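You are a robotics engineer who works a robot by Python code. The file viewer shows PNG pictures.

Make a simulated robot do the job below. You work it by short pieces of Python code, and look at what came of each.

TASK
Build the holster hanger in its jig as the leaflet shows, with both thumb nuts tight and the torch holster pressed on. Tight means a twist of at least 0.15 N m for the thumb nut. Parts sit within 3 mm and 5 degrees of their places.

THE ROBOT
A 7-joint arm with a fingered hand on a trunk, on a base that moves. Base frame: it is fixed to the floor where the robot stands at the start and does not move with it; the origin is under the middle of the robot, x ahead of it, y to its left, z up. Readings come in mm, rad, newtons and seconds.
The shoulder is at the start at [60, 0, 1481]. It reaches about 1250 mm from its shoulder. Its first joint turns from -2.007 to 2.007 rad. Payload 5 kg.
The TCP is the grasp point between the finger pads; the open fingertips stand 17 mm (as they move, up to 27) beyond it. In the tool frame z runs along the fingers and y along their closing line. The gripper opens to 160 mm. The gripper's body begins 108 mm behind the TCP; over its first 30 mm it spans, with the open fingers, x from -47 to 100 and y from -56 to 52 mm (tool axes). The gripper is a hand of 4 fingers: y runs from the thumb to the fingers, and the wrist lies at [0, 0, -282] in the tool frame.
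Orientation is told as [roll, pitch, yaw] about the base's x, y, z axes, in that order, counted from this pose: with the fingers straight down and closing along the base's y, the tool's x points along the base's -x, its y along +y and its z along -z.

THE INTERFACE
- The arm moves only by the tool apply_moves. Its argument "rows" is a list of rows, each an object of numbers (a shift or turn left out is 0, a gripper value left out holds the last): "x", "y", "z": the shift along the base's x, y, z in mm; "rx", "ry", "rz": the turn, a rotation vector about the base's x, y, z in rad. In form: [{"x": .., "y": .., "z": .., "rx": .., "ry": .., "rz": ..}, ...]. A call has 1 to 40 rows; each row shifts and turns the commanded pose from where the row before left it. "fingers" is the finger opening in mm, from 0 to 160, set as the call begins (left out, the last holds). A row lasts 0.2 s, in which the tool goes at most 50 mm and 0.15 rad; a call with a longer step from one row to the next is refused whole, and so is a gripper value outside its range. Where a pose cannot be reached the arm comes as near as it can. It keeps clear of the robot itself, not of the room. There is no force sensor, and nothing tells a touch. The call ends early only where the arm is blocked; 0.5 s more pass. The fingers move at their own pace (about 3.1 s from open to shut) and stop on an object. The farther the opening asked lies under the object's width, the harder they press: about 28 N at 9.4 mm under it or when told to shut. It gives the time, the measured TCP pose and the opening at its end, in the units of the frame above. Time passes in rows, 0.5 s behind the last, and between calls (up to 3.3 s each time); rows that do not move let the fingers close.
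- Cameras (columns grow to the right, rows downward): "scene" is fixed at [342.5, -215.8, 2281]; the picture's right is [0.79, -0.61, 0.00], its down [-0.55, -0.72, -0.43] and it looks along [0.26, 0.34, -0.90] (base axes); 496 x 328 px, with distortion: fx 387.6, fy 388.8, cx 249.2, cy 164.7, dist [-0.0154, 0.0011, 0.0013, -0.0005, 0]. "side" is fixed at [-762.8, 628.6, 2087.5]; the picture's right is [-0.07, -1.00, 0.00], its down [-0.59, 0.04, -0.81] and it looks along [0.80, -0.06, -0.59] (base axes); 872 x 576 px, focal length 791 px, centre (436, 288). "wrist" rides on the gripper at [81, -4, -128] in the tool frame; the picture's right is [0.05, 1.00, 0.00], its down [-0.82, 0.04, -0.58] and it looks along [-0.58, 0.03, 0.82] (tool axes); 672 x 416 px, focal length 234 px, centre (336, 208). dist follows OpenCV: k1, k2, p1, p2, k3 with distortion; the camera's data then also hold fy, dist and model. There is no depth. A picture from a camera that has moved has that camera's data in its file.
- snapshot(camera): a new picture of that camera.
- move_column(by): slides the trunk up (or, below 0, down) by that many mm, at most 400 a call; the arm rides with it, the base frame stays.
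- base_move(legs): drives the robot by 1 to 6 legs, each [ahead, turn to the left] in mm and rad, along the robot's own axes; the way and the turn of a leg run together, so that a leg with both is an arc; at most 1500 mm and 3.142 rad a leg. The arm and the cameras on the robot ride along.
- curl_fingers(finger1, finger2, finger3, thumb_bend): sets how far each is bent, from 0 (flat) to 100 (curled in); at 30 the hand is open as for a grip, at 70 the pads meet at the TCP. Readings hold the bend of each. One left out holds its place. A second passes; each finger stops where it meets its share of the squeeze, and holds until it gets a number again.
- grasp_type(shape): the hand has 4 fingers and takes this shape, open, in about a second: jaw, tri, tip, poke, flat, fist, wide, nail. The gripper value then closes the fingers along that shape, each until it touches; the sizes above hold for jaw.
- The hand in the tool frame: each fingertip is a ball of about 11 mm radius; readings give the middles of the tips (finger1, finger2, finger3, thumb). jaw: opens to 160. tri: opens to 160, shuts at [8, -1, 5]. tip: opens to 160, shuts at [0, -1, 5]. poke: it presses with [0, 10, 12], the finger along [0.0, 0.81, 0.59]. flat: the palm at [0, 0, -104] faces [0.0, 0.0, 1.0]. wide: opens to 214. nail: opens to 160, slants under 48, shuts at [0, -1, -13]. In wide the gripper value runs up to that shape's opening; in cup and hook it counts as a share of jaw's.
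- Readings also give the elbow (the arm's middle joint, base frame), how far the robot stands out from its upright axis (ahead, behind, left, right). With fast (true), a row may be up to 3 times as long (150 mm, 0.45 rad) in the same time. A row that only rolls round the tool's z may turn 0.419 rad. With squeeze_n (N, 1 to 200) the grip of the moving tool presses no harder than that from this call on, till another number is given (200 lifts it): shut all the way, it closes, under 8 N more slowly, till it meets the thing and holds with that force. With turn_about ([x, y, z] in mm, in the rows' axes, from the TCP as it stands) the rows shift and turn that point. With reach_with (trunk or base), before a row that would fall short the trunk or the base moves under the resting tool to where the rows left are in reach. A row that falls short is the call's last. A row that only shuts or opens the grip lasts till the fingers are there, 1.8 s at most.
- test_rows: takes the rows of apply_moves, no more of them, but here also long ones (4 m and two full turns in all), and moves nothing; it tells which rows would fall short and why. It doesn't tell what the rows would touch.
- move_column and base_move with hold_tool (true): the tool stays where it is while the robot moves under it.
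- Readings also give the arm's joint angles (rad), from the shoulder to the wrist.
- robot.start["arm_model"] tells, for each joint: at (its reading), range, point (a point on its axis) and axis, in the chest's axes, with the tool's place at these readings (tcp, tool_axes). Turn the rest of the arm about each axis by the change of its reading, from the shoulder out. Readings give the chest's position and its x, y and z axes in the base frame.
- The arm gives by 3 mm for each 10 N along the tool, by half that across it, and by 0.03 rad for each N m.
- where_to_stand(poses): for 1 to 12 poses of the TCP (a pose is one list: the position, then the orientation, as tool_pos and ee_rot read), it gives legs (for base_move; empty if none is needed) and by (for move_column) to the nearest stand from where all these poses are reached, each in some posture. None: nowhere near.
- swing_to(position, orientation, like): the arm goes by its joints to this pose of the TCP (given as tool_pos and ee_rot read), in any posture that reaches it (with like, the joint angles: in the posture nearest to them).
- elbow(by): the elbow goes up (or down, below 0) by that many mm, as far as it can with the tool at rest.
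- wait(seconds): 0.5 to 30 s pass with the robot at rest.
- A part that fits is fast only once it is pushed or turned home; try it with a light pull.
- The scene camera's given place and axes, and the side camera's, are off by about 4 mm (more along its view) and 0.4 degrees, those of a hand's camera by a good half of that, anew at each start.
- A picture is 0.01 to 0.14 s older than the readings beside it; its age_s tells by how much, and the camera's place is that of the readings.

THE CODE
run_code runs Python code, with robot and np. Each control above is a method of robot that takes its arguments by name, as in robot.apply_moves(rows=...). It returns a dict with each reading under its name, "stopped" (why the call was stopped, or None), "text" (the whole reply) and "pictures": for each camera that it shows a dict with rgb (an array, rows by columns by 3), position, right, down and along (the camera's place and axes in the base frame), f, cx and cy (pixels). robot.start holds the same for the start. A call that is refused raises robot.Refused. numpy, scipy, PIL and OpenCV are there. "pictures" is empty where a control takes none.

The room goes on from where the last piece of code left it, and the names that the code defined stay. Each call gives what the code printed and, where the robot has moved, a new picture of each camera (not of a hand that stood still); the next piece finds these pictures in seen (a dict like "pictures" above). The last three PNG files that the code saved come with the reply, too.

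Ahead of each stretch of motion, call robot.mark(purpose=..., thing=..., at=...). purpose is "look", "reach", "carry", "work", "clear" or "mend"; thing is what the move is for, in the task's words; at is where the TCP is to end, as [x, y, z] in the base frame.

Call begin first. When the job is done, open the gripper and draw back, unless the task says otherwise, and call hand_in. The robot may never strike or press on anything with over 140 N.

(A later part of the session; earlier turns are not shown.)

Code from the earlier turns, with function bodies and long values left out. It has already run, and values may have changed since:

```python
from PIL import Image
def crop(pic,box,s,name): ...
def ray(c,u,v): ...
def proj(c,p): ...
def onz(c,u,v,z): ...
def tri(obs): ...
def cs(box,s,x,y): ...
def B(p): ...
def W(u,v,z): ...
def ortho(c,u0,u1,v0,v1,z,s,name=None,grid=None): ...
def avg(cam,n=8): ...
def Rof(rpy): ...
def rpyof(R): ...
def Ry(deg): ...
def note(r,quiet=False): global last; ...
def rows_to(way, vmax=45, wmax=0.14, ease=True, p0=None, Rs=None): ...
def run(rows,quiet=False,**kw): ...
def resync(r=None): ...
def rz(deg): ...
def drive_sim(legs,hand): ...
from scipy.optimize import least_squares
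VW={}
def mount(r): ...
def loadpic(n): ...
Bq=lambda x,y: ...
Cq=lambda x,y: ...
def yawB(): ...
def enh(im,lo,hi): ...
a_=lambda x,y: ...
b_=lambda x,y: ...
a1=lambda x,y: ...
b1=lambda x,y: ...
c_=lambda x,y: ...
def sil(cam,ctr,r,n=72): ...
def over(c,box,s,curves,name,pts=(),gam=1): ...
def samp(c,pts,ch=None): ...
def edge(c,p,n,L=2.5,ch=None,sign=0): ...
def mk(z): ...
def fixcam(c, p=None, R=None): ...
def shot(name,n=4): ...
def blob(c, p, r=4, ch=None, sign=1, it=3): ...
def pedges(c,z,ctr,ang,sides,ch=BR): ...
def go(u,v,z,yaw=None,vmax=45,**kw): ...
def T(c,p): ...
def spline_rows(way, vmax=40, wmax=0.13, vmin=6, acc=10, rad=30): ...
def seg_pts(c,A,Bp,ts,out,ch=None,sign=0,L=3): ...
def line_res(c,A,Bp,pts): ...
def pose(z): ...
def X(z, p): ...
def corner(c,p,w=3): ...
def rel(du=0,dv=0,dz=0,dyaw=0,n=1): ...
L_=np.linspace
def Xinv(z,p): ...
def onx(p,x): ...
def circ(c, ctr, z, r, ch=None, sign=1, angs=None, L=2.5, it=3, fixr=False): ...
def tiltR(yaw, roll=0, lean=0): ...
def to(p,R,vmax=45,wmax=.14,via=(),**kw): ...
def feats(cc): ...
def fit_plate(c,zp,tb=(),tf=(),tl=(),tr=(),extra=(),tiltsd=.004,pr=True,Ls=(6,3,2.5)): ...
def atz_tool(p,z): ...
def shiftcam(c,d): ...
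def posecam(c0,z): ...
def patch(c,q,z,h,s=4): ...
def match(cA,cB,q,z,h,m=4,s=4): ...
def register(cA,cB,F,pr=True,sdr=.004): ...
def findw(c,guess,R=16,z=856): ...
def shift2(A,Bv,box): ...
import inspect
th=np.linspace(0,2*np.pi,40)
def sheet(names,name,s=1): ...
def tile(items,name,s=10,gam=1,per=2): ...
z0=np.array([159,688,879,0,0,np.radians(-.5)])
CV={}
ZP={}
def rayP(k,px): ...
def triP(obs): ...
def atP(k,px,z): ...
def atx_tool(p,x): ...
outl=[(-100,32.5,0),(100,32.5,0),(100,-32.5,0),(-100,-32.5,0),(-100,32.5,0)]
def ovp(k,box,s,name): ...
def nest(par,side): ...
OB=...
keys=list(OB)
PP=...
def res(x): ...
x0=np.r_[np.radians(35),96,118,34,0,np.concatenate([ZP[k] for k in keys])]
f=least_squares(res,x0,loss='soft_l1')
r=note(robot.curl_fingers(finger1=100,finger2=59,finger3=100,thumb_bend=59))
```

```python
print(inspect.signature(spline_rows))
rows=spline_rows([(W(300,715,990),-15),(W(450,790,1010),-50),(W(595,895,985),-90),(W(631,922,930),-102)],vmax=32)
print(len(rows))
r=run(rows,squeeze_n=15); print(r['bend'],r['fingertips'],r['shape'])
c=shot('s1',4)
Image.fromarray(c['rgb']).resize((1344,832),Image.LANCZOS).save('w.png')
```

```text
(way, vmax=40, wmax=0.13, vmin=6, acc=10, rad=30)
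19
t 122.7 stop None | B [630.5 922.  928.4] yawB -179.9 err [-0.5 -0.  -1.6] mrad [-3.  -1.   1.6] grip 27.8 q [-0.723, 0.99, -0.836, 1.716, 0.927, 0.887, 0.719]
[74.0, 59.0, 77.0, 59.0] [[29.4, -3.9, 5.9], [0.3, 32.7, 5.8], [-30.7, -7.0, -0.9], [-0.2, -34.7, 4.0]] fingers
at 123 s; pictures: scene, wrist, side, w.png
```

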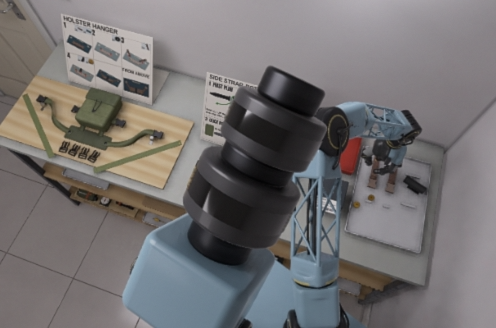

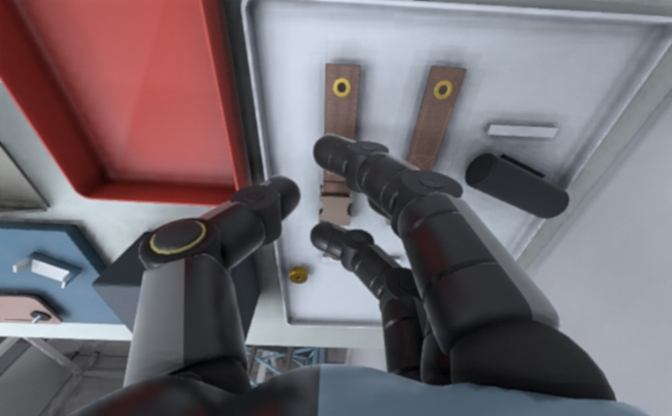

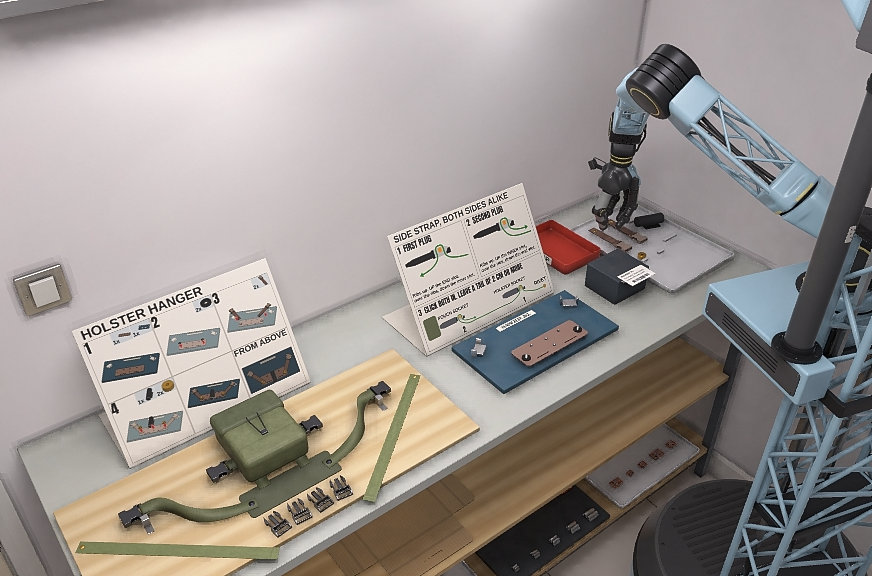

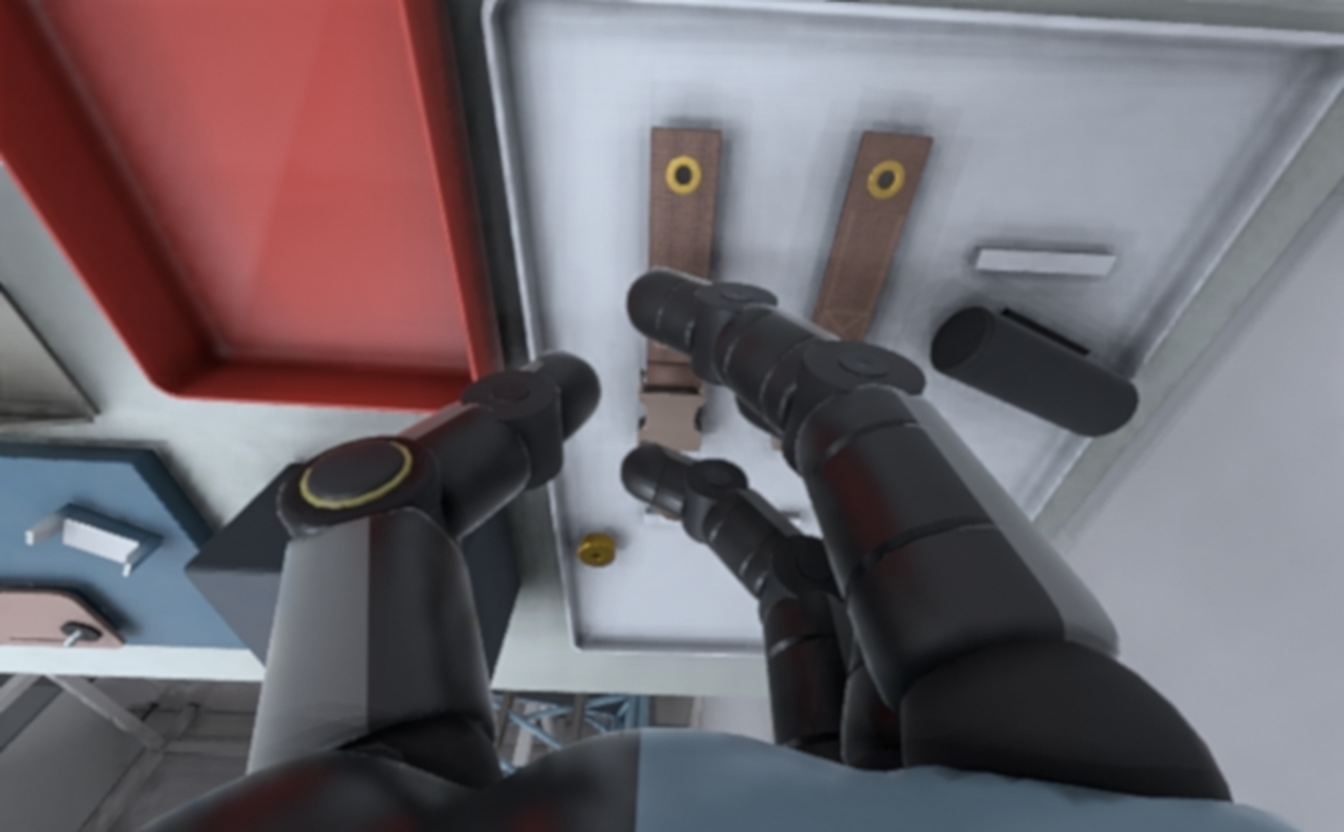

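```python
r=note(robot.wait(seconds=1.5)); print(r['bend'],r['fingertips'])
c1=c
c=shot('s2',4)
Image.fromarray(c['rgb']).resize((1344,832),Image.LANCZOS).save('w.png')
ortho(c1,600,850,840,1010,866,6,'a.png',grid=10)
crop(avg('side',3),(560,130,680,250),8,'b.png')
```

```text
t 124.2 stop None | B [630.6 921.8 928.5] yawB -179.8 err [-0.4 -0.2 -1.5] mrad [-1.  -3.   3.6] grip 22.2 q [-0.723, 0.988, -0.836, 1.717, 0.927, 0.885, 0.719]
[79.0, 59.0, 85.0, 59.0] [[29.9, -14.0, -3.1], [0.3, 32.7, 5.8], [-30.5, -20.7, -15.7], [0.3, -34.2, 4.9]]
at 124 s; pictures: scene, wrist, side, w.png, a.png, b.png
```

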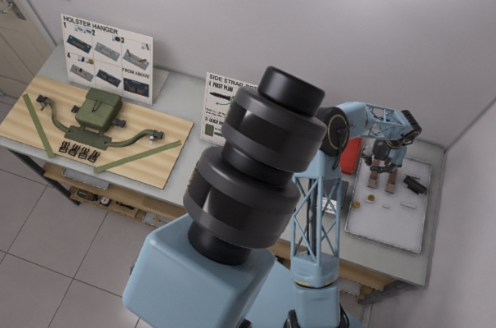

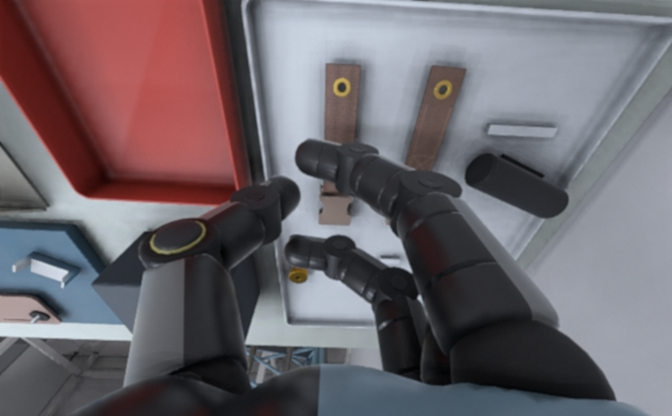

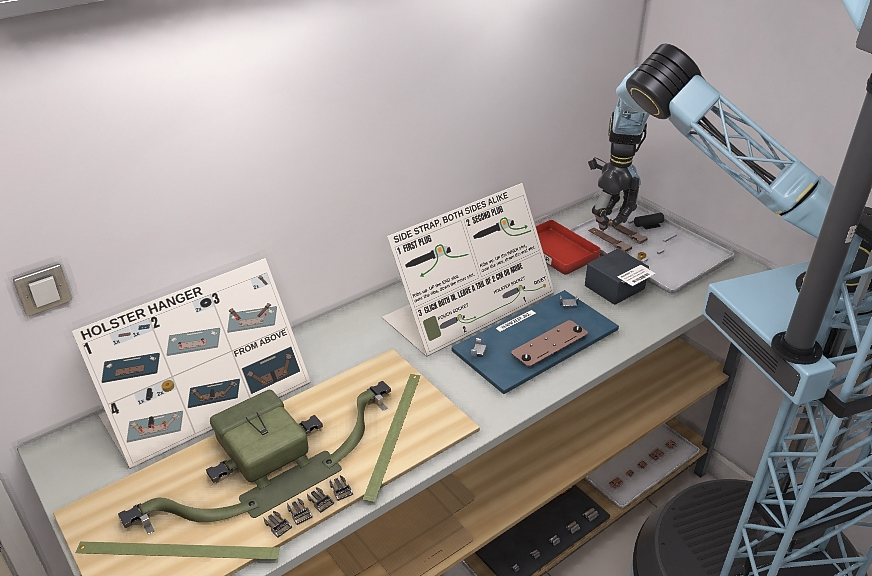

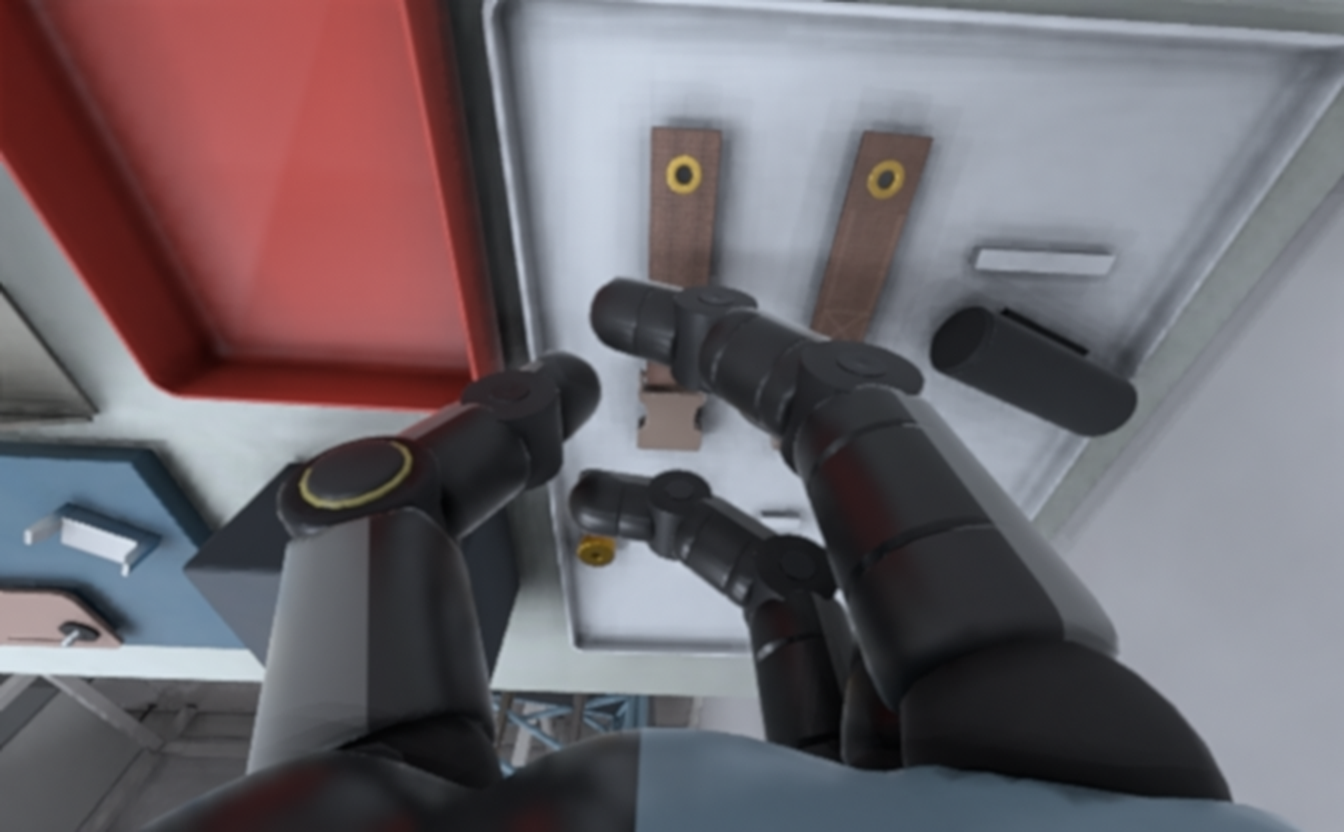

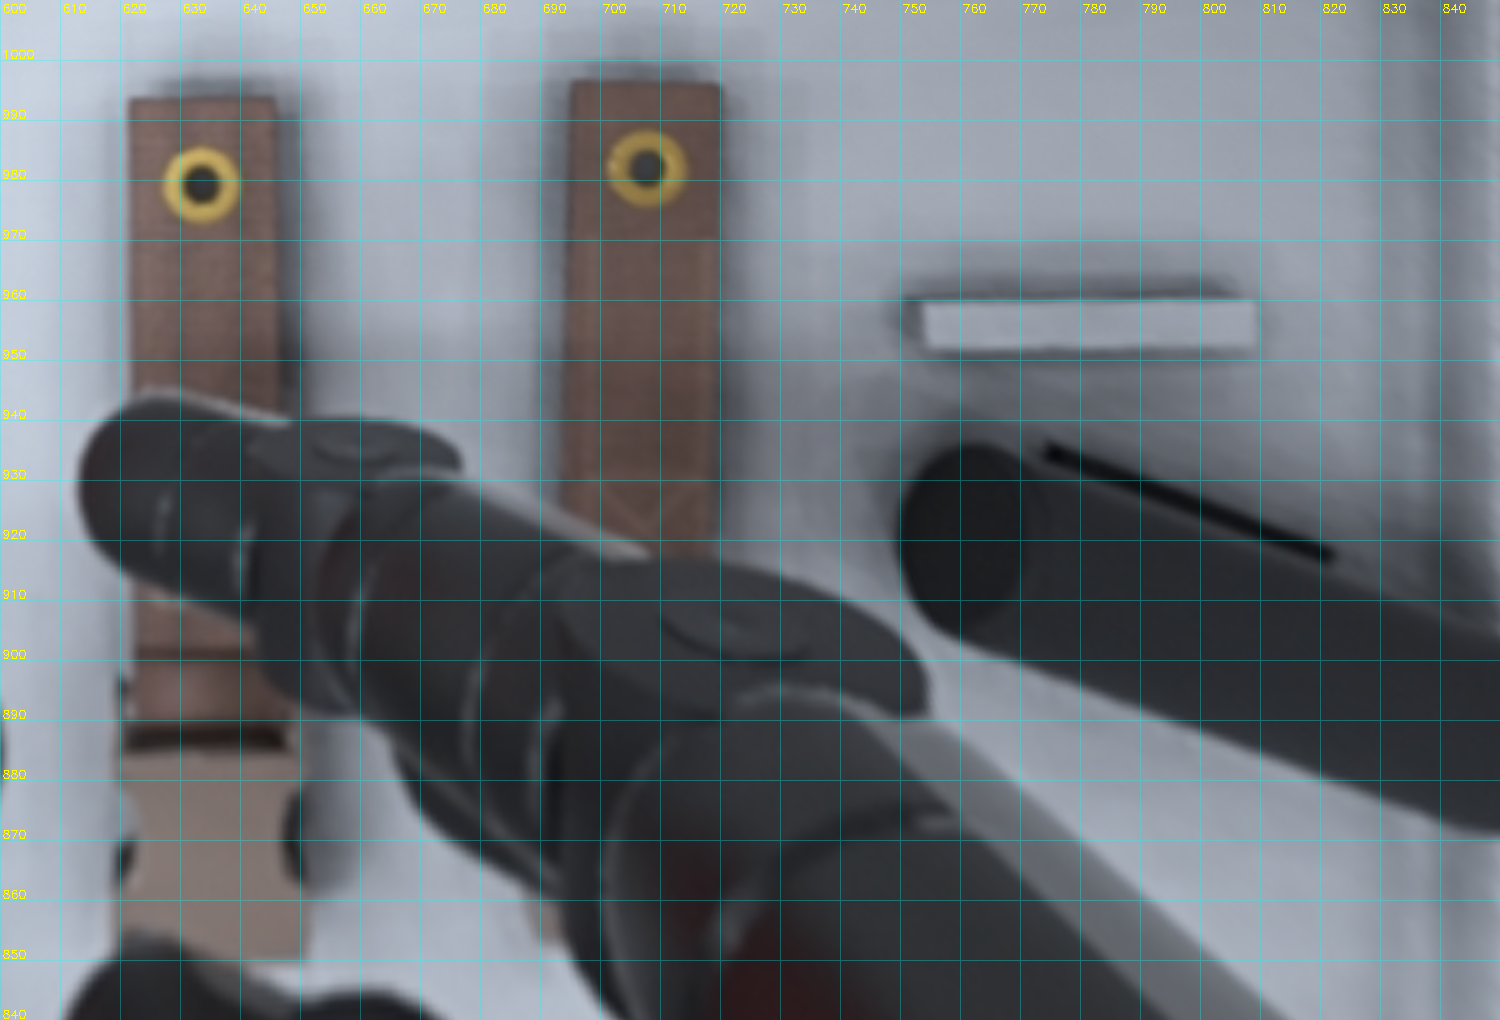

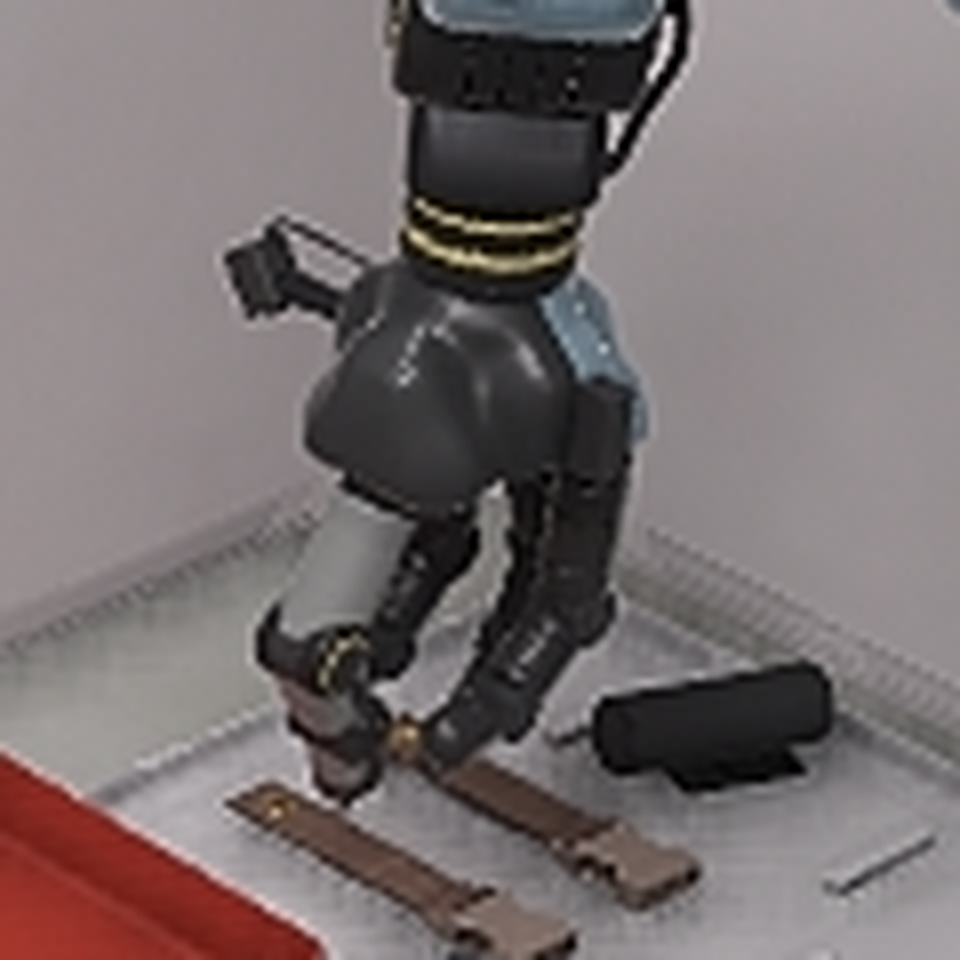

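```python
YEL=[.5,.5,-1]
def eyelet(c,px,z,r=6.3):
    p=B(onz(c,*px,z)); return circ(c,p,z,r,ch=YEL,sign=-1,L=2)
cx5=fixcam(VW['x5']); cx4=fixcam(VW['x4_1'])
for z in (860,863,866,869):
    print(z,eyelet(c,(341.5,87.3),z),eyelet(c,(443,89.5),z))
    print('   x5',B(onz(cx5,373.2,344.3,z)).round(1),B(onz(cx5,427.6,339,z)).round(1),' rib top s2',B(onz(c,488.5,123.5,z-4)).round(1))
print('buckle corners'); 
for z in (866,870,874): print(z,B(onz(c,319,223.5,z)),B(onz(c,350,225,z)), '| s2 buckle x5',B(onz(cx5,381,284.5,z)),B(onz(cx5,411,284.5,z)))
tile([(c,(305,180,365,235)),('x5',(355,325,445,355))],'a.png',10)
```

```text
860 (array([633.9, 978.6]), np.float64(6.41), 0.06) (array([710.3, 981.4]), np.float64(6.47), 0.08)
   x5 [704.3 995.  860. ] [627.8 992.2 860. ]  rib top s2 [758.  958.2 856. ]
863 (array([633.8, 979. ]), np.float64(6.31), 0.06) (array([709. , 981.8]), np.float64(6.37), 0.08)
   x5 [706.  988.1 863. ] [631.2 985.4 863. ]  rib top s2 [756.1 958.9 859. ]
866 (array([633.7, 979.4]), np.float64(6.21), 0.06) (array([707.8, 982.1]), np.float64(6.27), 0.08)
   x5 [707.8 981.3 866. ] [634.5 978.6 866. ]  rib top s2 [754.1 959.6 862. ]
869 (array([633.6, 979.8]), np.float64(6.12), 0.06) (array([706.5, 982.5]), np.float64(6.17), 0.08)
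   x5 [709.5 974.4 869. ] [637.8 971.8 869. ]  rib top s2 [752.2 960.3 865. ]
buckle corners
866 [619.  850.8 866. ] [651.5 850.7 866. ] | s2 buckle x5 [718.8 857.1 866. ] [687.4 859.5 866. ]
870 [619.2 854.1 870. ] [651. 854. 870.] | s2 buckle x5 [720.8 851.6 870. ] [690.3 853.9 870. ]
874 [619.4 857.4 874. ] [650.5 857.2 874. ] | s2 buckle x5 [722.8 846.  874. ] [693.2 848.3 874. ]
at 124 s; pictures: a.png
```

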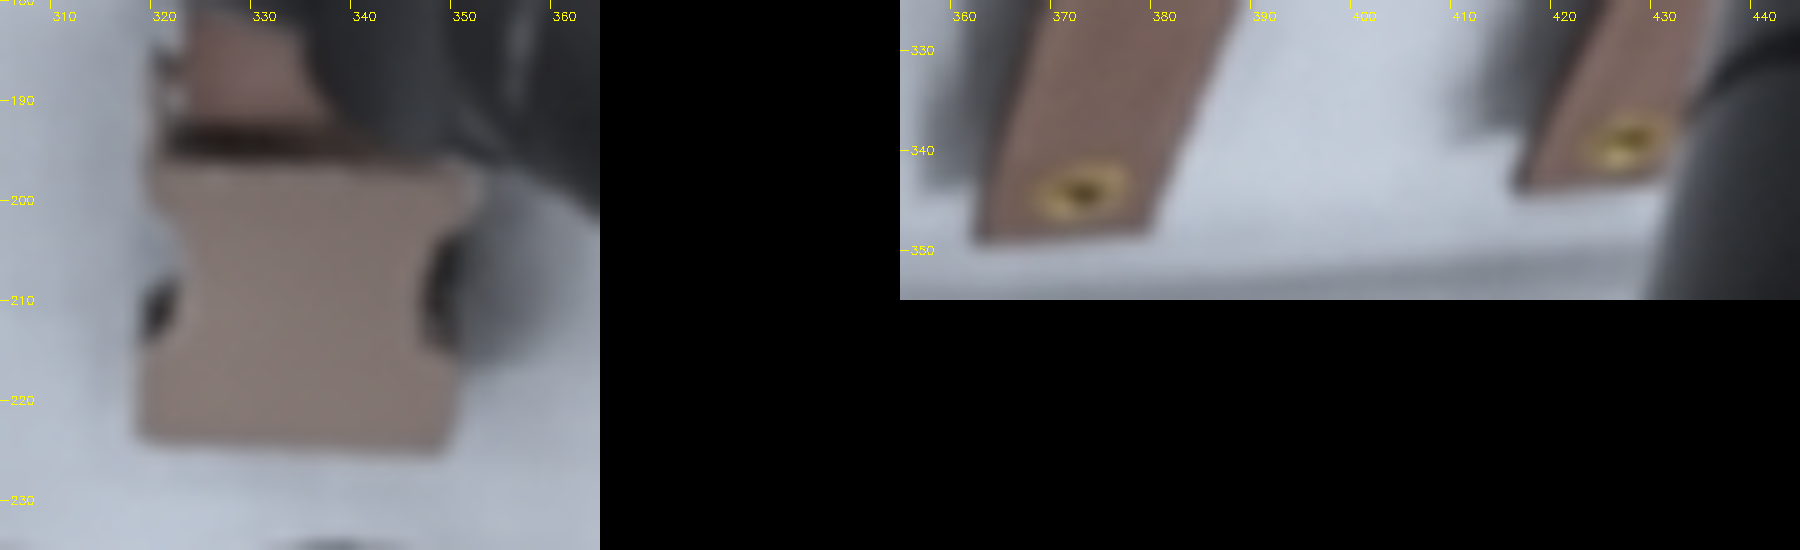

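```python
r=to(W(635.2,924.4,888),Ry(-179.4),vmax=10); print(r['bend'],r['fingertips'])
c=shot('s3',4)
Image.fromarray(c['rgb']).resize((1344,832),Image.LANCZOS).save('w.png')
crop(avg('side',3),(570,170,680,260),9,'b.png')
```

```text
t 125.9 stop None | B [635.2 926.5 884.6] yawB -179.2 err [ 0.   2.1 -3.4] mrad [-4.  -1.   3.1] grip 23.5 q [-0.684, 1.04, -0.785, 1.695, 0.956, 0.841, 0.693]
[85.0, 59.0, 91.0, 59.0] [[30.2, -21.5, -16.3], [0.3, 32.7, 5.8], [-29.7, -25.8, -31.6], [0.3, -34.2, 4.9]]
at 126 s; pictures: scene, wrist, side, w.png, b.png
```

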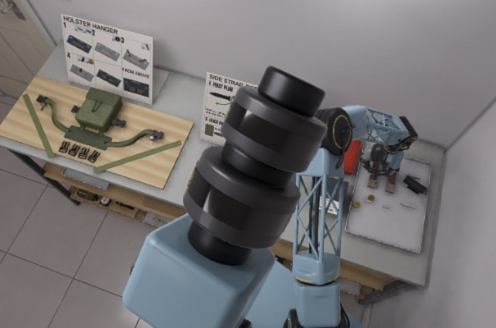

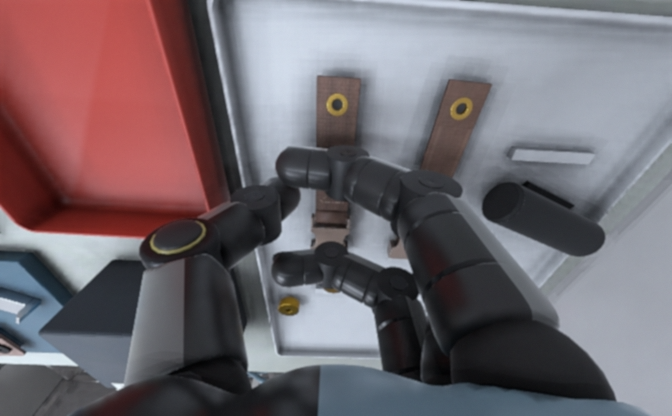

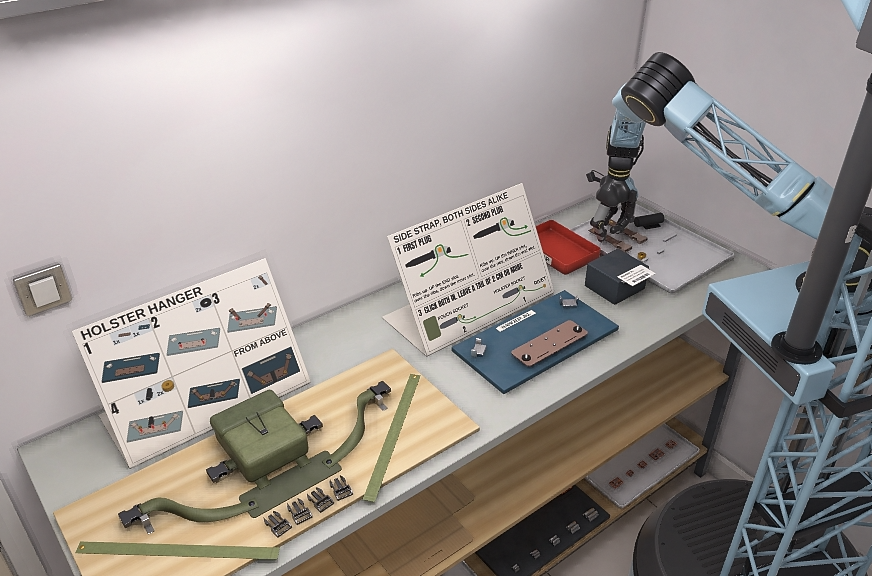

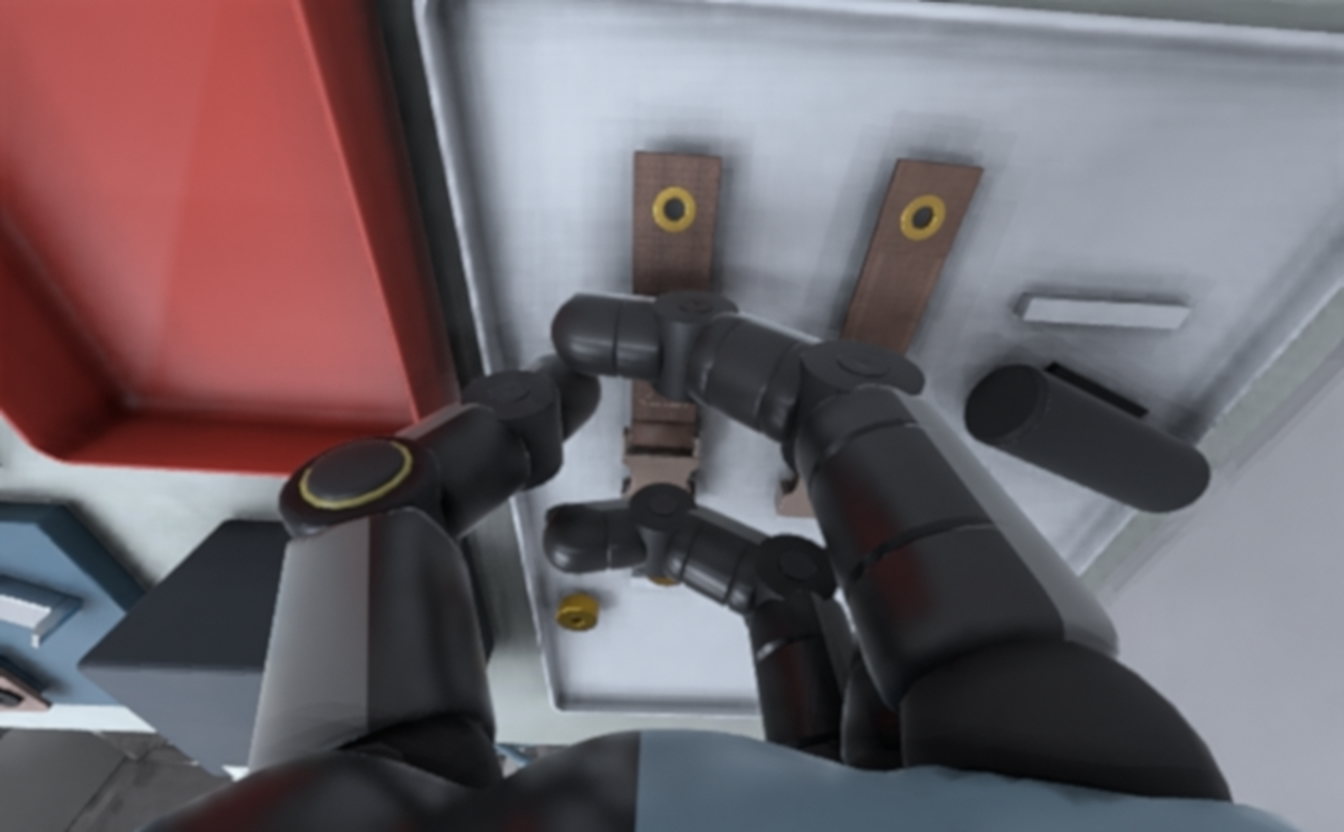

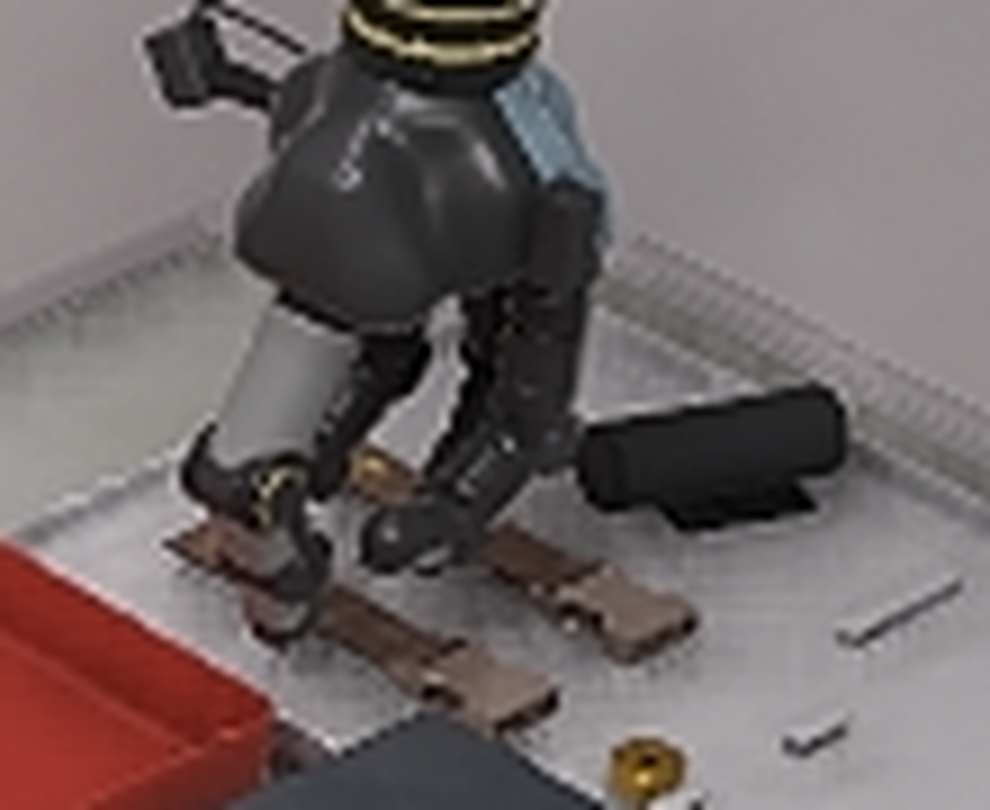

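```python
print(eyelet(c,(337,104.7),865.6),eyelet(c,(461.3,108.6),865.6))
r=to(W(635.2,924.4,871.8),Ry(-179.4),vmax=7)
r=note(robot.curl_fingers(finger2=70,thumb_bend=70)); print(r['bend'],r['fingertips'])
c=shot('s4',4)
Image.fromarray(c['rgb']).resize((1344,832),Image.LANCZOS).save('w.png')
```

```text
(array([633.9, 978.1]), np.float64(6.18), 0.06) (array([708.2, 980.9]), np.float64(6.23), 0.08)
t 127.2 stop None | B [635.5 923.7 873.8] yawB -179.2 err [ 0.3 -0.7  2. ] mrad [-4.  -1.   3.1] grip 29.8 q [-0.682, 1.059, -0.778, 1.693, 0.976, 0.829, 0.679]
t 128.1 stop None | B [634.  924.7 874.1] yawB -179.2 err [-1.2  0.3  2.3] mrad [-3.   1.   3.1] grip 37.1 q [-0.679, 1.056, -0.778, 1.693, 0.976, 0.833, 0.677]
[93.0, 60.0, 100.0, 37.0] [[29.8, -27.2, -36.5], [-0.2, 30.6, 8.1], [-29.5, -24.3, -51.8], [-0.6, -28.7, 5.9]]
at 128 s; pictures: scene, wrist, side, w.png
```

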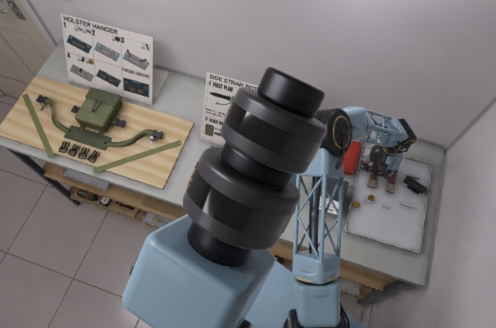

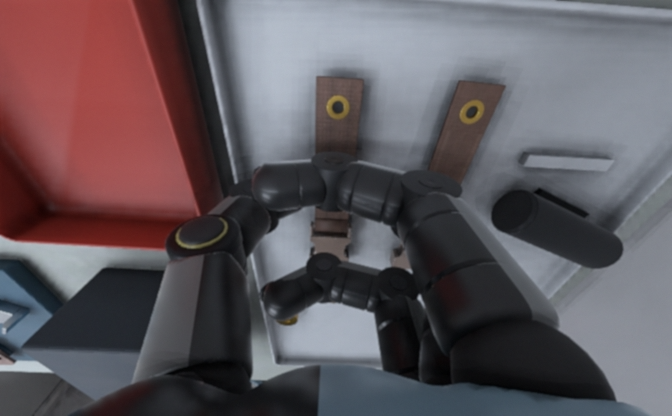

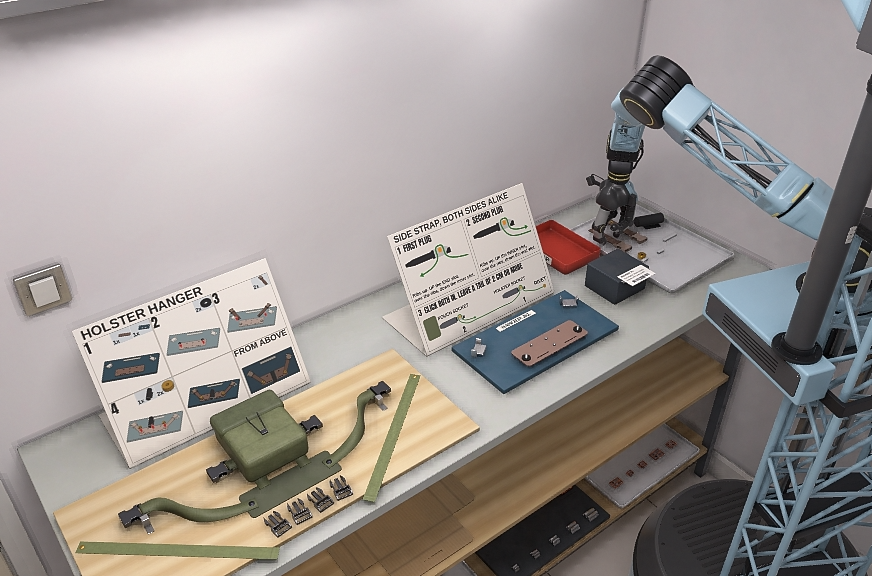

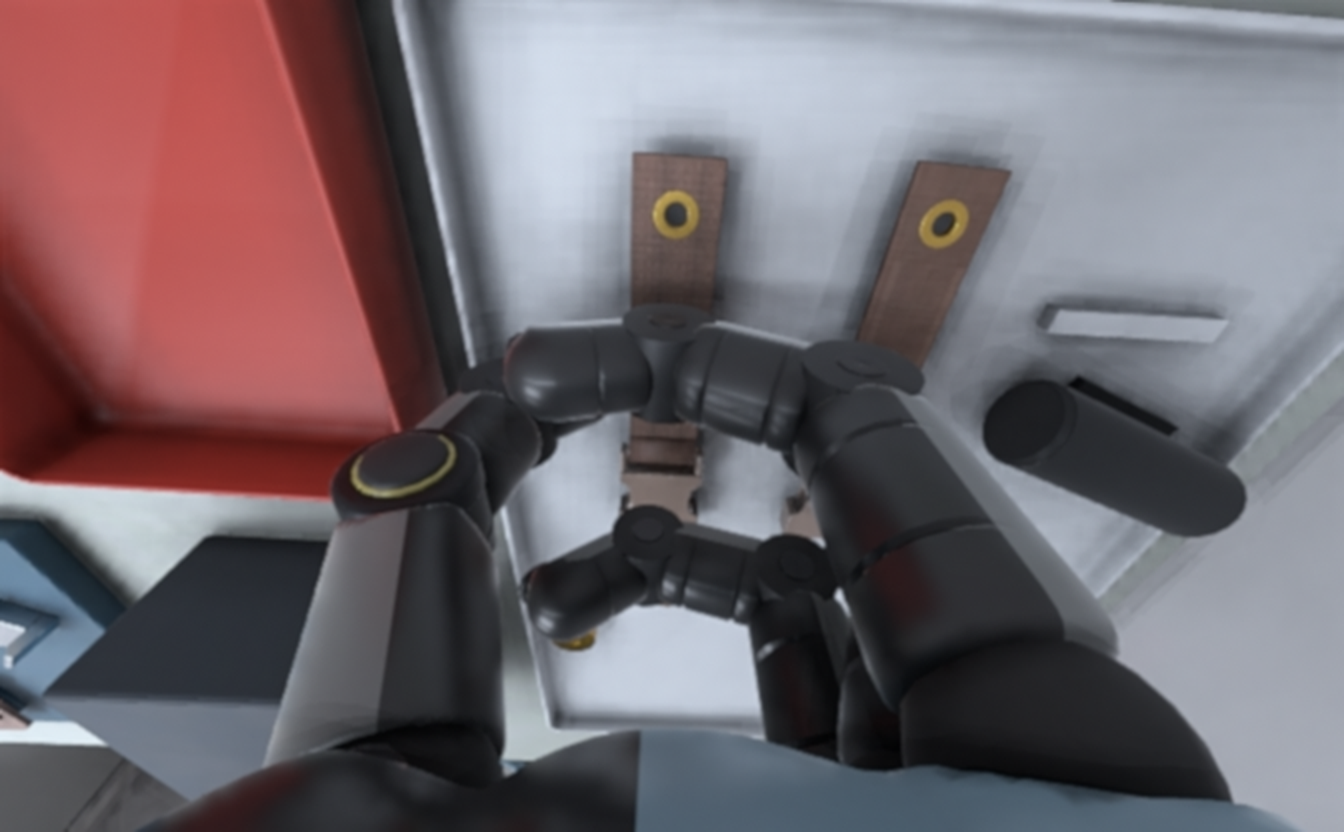

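```python
px={'s2':[(341.5,87.3),(443,89.5)],'s3':[(337,104.7),(461.3,108.6)],'s4':[(338,107.3),(471.7,111.6)]}
for k in px:
    cc=fixcam(VW[k],p=VW[k]['tp'])
    o=[]
    for z in (860,863,866):
        a=eyelet(cc,px[k][0],z);b=eyelet(cc,px[k][1],z); o.append((z,round(float(np.linalg.norm(a[0]-b[0])),2),a[0].round(1).tolist(),float(a[1])))
    print(k,B(VW[k]['tp']),o)
crop(avg('side',3),(570,190,680,260),12,'b.png')
tile([('s4',(200,150,420,260))],'a.png',6,gam=.55,per=1)
```

```text
s2 [630.6 921.8 928.5] [(860, 75.9, [633.4, 978.5], 6.36), (863, 74.73, [633.3, 979.0], 6.26), (866, 73.56, [633.2, 979.4], 6.16)]
s3 [635.2 926.5 884.6] [(860, 75.39, [634.0, 979.8], 6.27), (863, 73.89, [633.9, 980.4], 6.15), (866, 72.39, [633.9, 981.0], 6.02)]
s4 [634.  924.7 874.1] [(860, 76.22, [633.1, 978.7], 6.33), (863, 74.59, [633.0, 979.4], 6.19), (866, 72.96, [633.0, 980.0], 6.06)]
at 128 s; pictures: b.png, a.png
```

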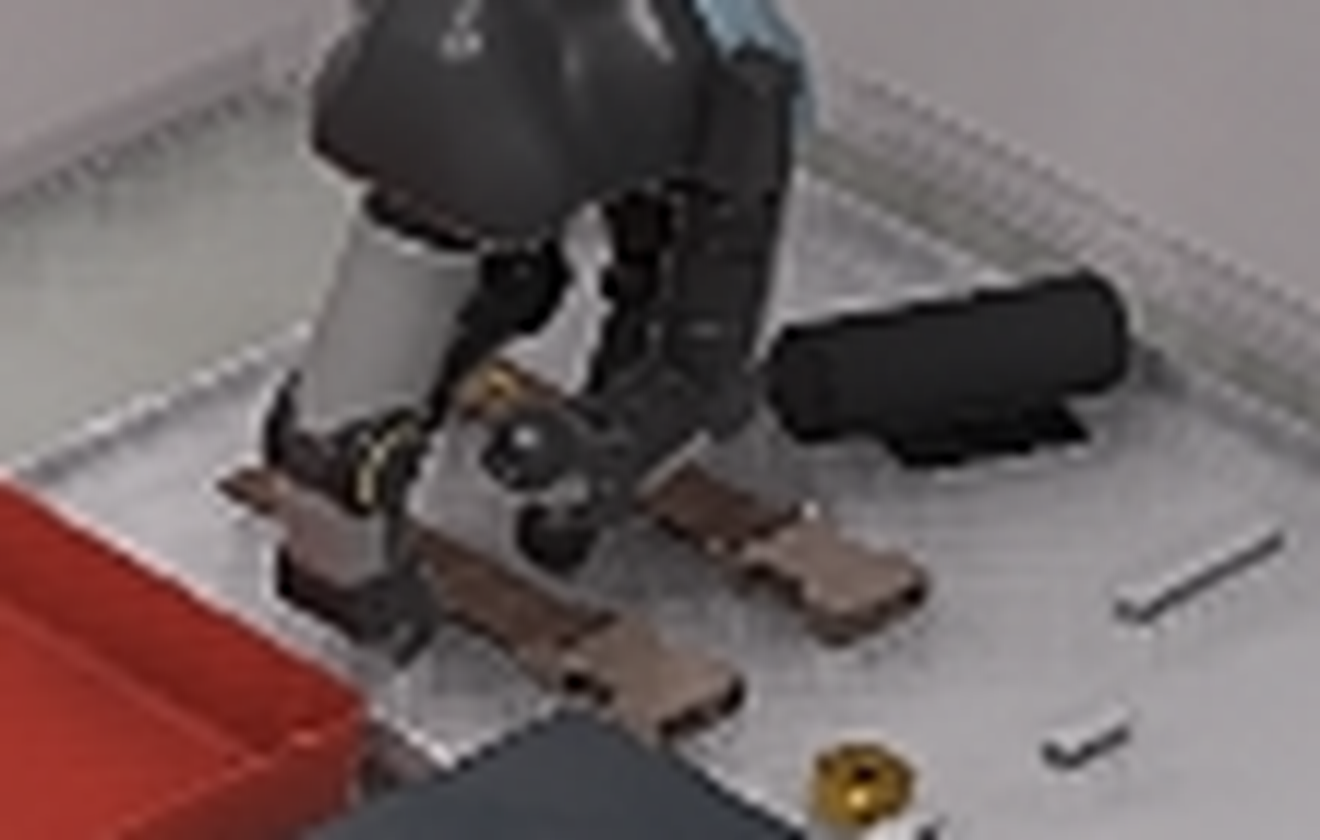

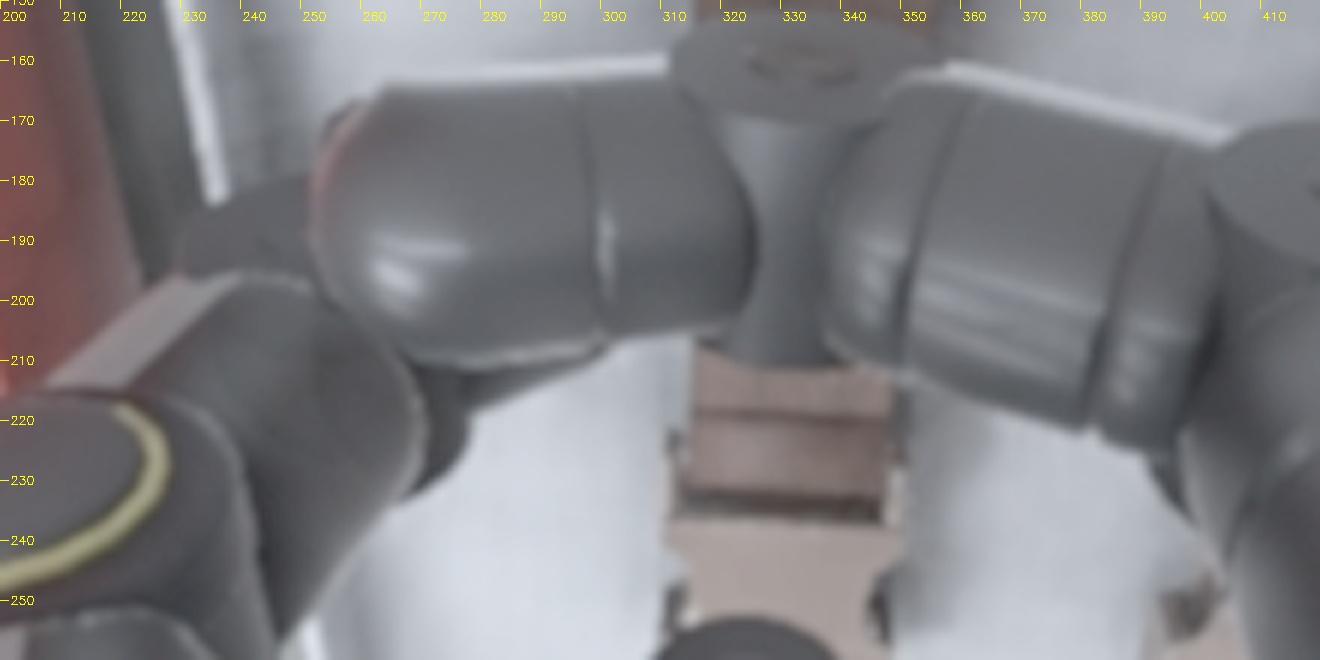

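```python
r=run(rel(dz=3.2,n=2)+rel(n=3)); print(r['bend'],r['fingertips'])
c=shot('s5',4)
tile([('s5',(130,60,480,300))],'a.png',4,gam=.55,per=1)
crop(avg('side',3),(570,190,680,260),12,'b.png')
```

```text
t 129.6 stop None | B [633.2 924.5 875.1] yawB -179.2 err [-2.   0.1  0.1] mrad [-5.   2.9  3.1] grip 45.9 q [-0.681, 1.054, -0.778, 1.695, 0.974, 0.834, 0.679]
[97.0, 60.0, 100.0, 36.0] [[29.9, -26.8, -45.5], [0.4, 29.0, 8.7], [-29.9, -25.3, -52.8], [-0.6, -29.1, 6.9]]
at 130 s; pictures: scene, wrist, side, a.png, b.png
```

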